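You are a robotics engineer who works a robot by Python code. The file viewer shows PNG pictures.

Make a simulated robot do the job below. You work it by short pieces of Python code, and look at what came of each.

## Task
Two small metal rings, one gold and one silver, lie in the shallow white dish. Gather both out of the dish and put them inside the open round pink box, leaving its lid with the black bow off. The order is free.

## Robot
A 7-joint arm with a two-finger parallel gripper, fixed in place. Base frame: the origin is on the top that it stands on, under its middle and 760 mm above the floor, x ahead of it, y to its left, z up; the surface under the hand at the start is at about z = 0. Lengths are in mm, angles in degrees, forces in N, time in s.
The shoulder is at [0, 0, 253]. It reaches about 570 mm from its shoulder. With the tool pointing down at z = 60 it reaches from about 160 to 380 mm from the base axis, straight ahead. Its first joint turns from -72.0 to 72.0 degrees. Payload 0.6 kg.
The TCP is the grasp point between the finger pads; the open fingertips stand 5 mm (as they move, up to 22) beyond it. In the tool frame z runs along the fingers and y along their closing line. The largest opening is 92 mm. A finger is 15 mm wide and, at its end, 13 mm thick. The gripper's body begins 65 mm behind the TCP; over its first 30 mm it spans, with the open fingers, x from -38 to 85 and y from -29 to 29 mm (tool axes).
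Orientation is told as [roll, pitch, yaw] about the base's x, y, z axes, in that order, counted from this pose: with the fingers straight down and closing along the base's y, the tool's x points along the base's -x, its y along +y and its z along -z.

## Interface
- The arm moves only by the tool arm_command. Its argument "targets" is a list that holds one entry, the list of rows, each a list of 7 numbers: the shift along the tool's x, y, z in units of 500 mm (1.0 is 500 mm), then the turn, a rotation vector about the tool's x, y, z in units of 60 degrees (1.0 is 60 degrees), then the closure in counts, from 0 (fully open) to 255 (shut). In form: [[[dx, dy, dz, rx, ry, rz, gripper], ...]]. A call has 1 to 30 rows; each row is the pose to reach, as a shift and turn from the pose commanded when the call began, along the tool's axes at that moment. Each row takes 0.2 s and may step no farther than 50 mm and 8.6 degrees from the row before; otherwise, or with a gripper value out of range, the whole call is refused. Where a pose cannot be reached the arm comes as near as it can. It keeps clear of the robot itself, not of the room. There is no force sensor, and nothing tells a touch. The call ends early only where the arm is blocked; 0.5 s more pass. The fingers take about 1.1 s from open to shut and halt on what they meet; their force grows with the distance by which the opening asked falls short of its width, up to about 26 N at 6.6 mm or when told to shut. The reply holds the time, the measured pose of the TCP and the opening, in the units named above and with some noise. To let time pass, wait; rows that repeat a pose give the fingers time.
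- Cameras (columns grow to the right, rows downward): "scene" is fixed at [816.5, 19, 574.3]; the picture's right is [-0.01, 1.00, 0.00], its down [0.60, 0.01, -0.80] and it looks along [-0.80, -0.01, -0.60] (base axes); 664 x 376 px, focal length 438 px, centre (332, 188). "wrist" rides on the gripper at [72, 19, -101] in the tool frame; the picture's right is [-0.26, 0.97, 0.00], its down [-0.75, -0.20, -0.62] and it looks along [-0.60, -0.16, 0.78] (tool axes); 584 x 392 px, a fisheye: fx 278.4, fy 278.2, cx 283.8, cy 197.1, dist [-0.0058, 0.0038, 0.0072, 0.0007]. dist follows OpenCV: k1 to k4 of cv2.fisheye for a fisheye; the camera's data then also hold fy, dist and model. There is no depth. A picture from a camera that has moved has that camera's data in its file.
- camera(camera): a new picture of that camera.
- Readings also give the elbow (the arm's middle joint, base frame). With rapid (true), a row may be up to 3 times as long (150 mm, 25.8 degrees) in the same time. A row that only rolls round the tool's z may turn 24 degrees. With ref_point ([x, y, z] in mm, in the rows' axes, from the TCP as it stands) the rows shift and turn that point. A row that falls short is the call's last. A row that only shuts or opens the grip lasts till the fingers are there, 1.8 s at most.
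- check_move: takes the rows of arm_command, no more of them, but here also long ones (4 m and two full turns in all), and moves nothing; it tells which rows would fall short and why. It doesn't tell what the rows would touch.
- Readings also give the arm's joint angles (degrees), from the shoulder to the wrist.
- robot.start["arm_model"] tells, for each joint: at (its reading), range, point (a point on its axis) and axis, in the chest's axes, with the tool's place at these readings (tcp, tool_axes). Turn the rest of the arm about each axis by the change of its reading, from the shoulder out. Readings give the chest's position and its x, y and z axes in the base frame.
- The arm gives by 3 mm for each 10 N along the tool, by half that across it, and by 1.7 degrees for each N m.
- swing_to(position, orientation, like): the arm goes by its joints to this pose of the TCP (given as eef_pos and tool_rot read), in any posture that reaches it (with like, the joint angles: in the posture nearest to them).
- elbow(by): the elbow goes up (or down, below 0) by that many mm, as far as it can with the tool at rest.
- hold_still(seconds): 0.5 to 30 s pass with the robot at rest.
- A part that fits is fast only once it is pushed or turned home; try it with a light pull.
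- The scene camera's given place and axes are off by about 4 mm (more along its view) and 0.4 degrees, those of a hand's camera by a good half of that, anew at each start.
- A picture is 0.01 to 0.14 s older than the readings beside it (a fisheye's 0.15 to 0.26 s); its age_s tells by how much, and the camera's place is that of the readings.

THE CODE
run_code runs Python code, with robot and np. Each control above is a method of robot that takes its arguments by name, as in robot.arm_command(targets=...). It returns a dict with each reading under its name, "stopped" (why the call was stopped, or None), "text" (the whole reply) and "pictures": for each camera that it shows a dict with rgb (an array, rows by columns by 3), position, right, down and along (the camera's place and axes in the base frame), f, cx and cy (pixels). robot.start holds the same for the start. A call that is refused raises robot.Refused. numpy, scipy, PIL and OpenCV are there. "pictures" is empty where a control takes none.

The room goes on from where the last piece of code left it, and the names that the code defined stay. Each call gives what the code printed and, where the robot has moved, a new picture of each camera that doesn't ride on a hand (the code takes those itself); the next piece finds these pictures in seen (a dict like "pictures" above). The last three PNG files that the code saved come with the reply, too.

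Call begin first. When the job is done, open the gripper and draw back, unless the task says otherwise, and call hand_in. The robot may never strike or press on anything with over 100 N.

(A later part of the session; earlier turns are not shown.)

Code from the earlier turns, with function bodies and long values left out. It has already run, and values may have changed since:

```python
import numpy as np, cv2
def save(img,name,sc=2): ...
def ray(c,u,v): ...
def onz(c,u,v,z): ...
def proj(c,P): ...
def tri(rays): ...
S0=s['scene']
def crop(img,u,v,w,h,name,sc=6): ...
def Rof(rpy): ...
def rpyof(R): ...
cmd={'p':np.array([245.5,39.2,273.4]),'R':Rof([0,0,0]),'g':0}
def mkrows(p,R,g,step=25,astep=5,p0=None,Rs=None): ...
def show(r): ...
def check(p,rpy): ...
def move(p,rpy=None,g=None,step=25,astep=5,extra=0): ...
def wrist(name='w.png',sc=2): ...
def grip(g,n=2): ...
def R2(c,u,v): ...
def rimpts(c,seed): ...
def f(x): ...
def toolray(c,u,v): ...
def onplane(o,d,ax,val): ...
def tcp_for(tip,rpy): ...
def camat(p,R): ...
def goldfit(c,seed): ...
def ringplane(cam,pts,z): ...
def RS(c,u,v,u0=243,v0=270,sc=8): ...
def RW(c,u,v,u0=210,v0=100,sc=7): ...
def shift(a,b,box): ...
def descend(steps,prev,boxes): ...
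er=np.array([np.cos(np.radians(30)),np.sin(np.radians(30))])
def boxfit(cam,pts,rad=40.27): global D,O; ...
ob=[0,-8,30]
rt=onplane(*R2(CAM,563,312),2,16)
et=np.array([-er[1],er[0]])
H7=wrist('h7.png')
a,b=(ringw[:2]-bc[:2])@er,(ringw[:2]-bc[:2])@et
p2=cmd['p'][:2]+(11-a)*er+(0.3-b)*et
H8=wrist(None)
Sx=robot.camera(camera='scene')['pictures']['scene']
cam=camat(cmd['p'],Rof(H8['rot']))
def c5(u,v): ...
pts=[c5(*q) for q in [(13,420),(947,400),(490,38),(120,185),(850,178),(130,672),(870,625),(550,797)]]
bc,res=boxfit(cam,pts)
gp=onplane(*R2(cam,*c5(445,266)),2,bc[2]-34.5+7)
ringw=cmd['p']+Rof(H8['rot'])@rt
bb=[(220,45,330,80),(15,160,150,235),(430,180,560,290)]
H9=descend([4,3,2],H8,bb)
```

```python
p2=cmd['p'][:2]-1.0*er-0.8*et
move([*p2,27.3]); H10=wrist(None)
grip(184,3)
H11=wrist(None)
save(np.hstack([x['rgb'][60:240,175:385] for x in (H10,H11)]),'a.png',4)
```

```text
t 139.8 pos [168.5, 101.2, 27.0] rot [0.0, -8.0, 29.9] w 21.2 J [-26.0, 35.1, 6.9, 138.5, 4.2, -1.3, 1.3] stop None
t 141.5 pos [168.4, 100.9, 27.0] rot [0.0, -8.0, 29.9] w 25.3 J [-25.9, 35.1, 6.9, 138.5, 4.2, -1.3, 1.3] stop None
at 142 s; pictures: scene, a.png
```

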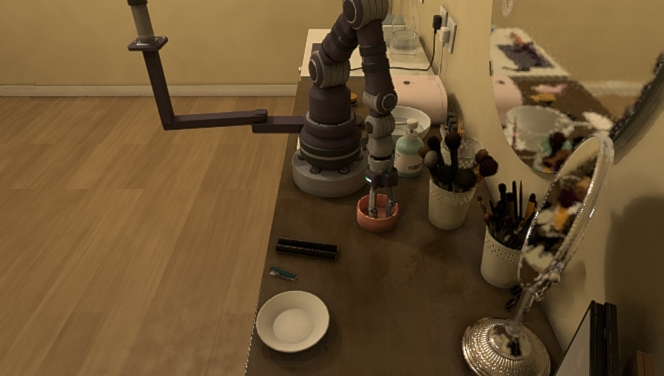

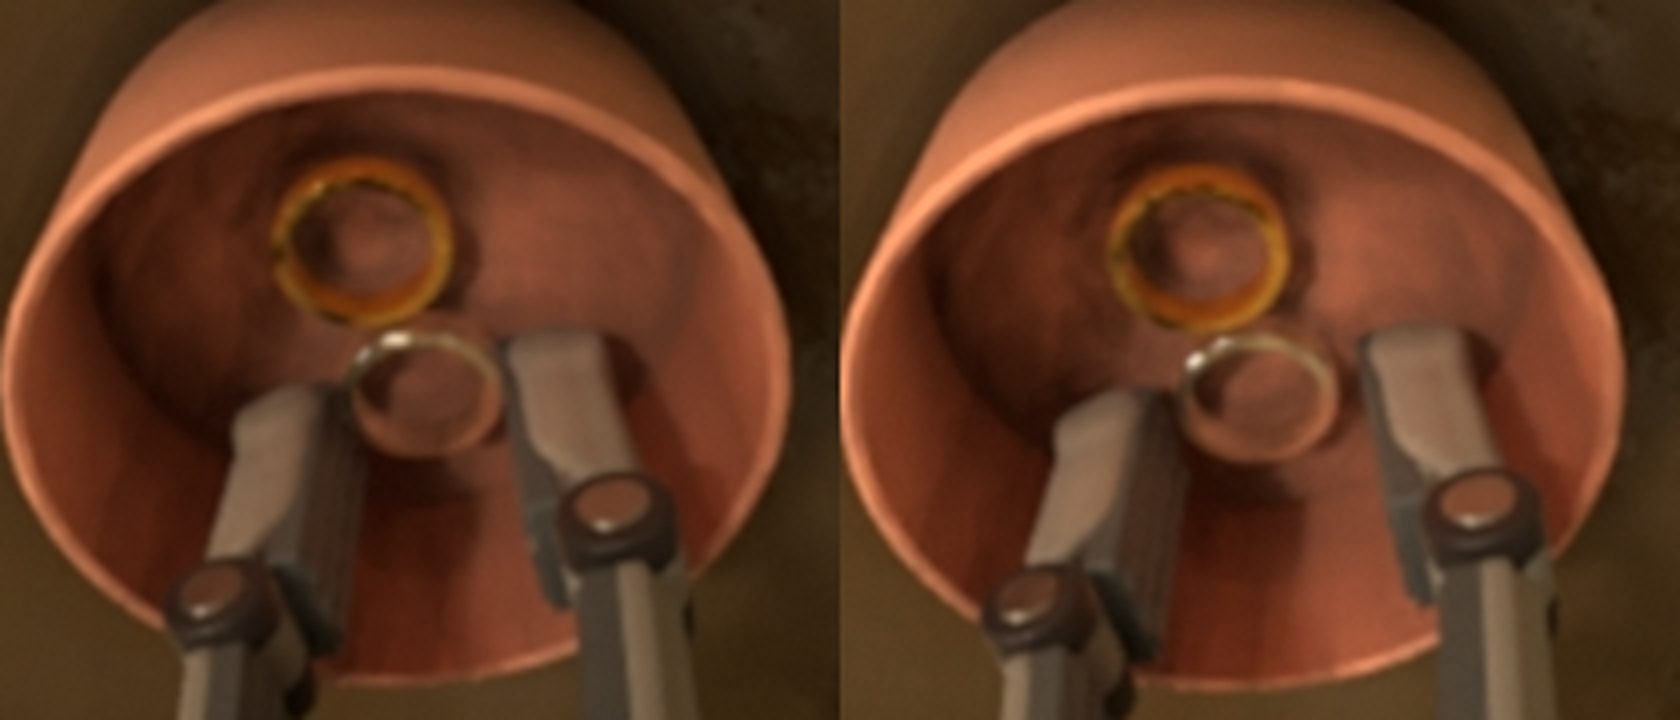

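```python
move([*(p2-3*er),42],step=4)
move([*(p2-4*er),95],[0,-3,30],step=10)
H12=wrist(None); crop(H12['rgb'],285,110,180,160,'a.png',6)
move([215,45,170],[0,0,10],step=20)
move([245,39,270],[0,0,0],g=0,step=25,extra=3)
robot.hold_still(seconds=2)
Wf=wrist('wf.png')
Sx=robot.camera(camera='scene')['pictures']['scene']
save(np.vstack([S0['rgb'][90:376,230:600],Sx['rgb'][90:376,230:600]]),'b.png',2)
for n,bx in dict(box=(350,188,405,238),dish=(252,286,334,356),pens=(270,232,345,264),clip=(264,262,300,284),cup=(420,130,500,232),bottle=(390,115,426,180)).items(): print(n,shift(S0,Sx,bx))
```

```text
t 143.4 pos [164.7, 100.6, 41.6] rot [0.0, -8.0, 29.9] w 25.3 J [-25.7, 29.5, 7.3, 140.8, 3.8, 2.0, 1.5] stop None
t 145.0 pos [164.4, 99.6, 93.6] rot [0.2, -3.0, 29.9] w 25.3 J [-24.7, 14.4, 7.9, 136.3, 2.3, 26.5, 1.4] stop None
t 147.3 pos [216.2, 43.4, 167.5] rot [0.3, -0.1, 10.2] w 25.3 J [-12.5, 7.9, -1.7, 115.4, -0.9, 56.7, 1.4] stop None
t 149.0 pos [244.9, 37.7, 270.9] rot [-0.1, 0.0, 0.0] w 91.9 J [-8.9, 10.8, -0.1, 80.2, -1.2, 89.0, 10.0] stop None
box [-0.12  0.34]
dish [0.01 0.34]
pens [0.11 0.03]
clip [0.1  0.01]
cup [-0.03  0.01]
bottle [-0.02  0.01]
at 151 s; pictures: scene, a.png, wf.png, b.png
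```

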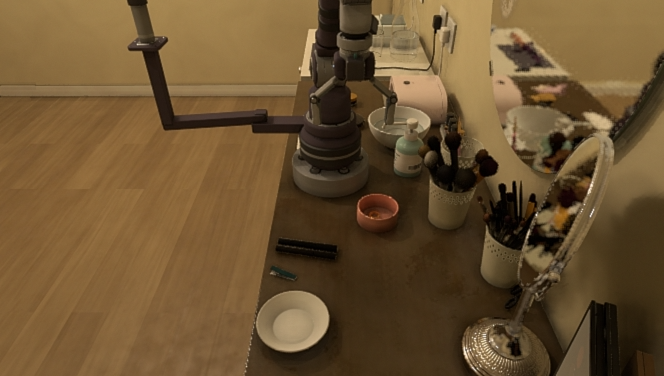

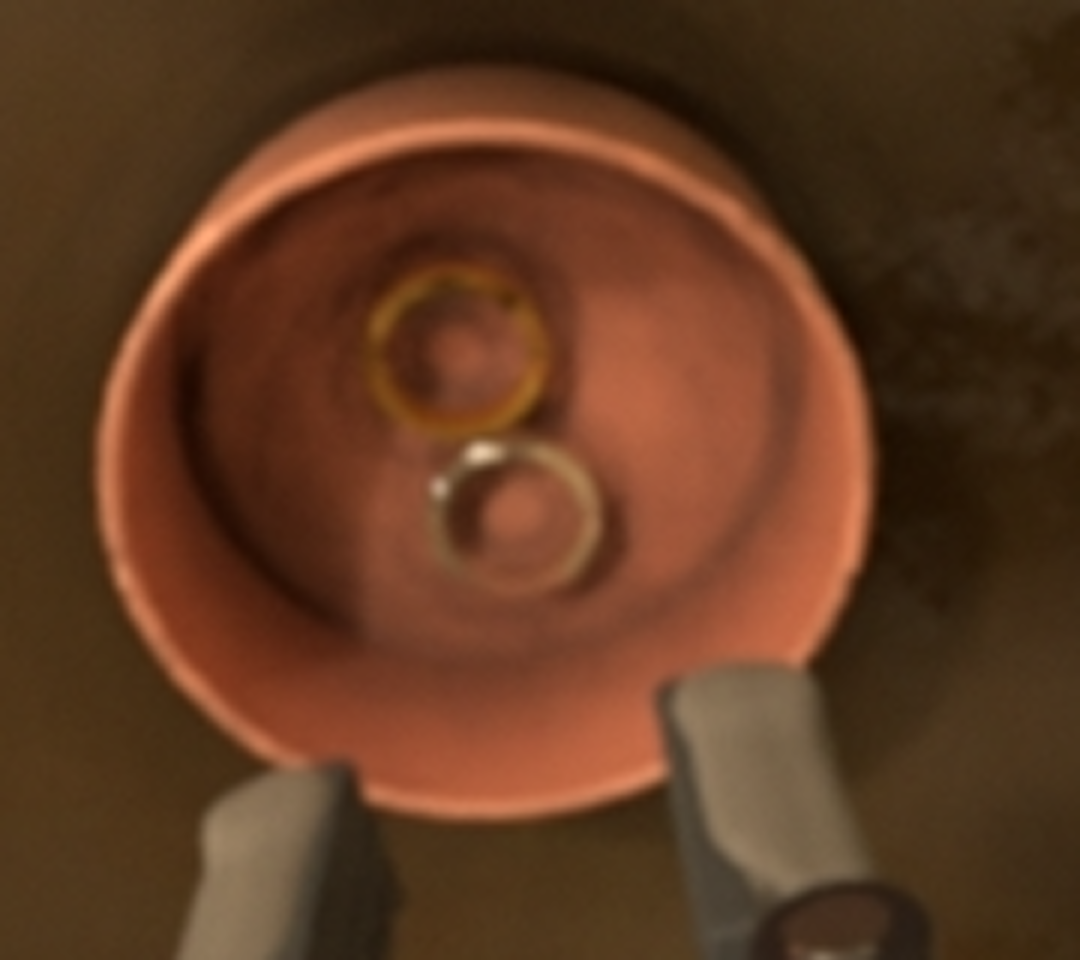

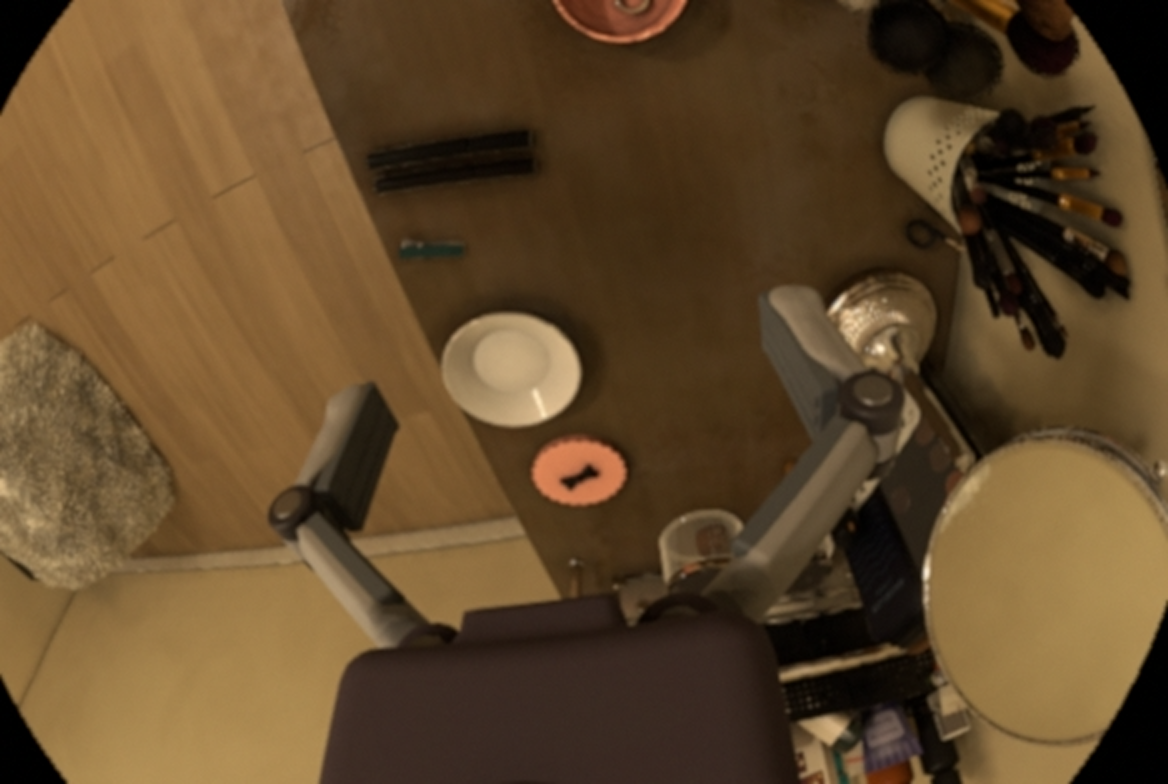

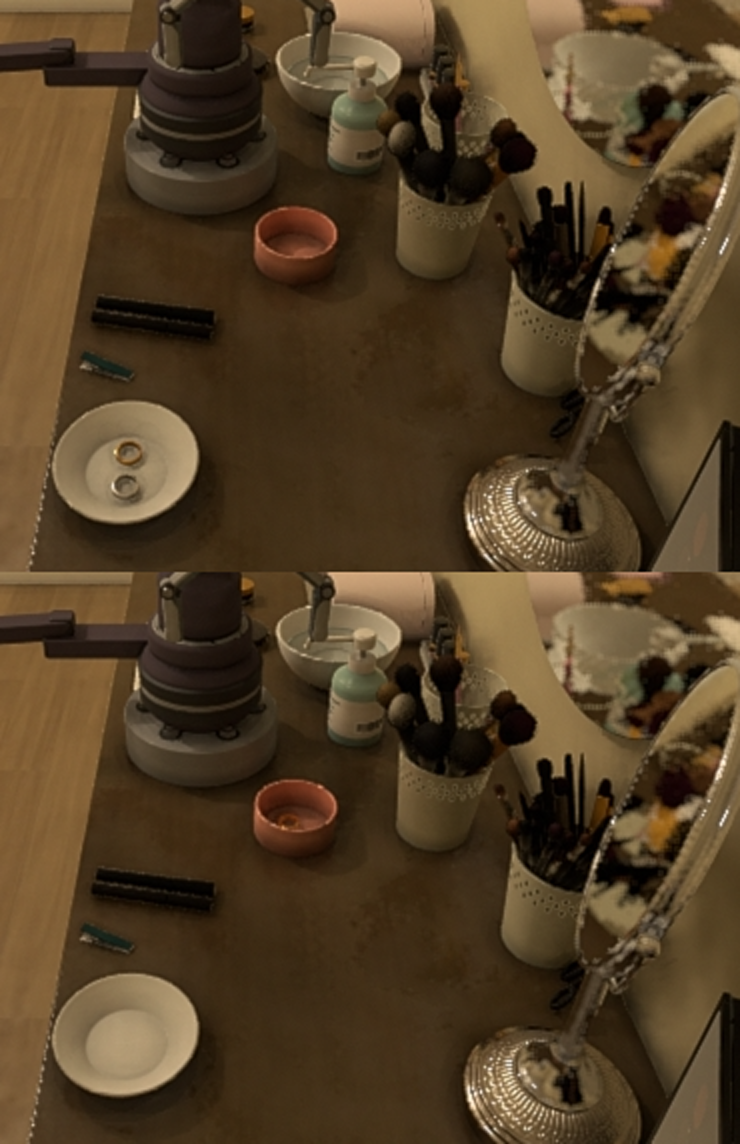

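Request:
hand_in()

```text
Handed in.
```

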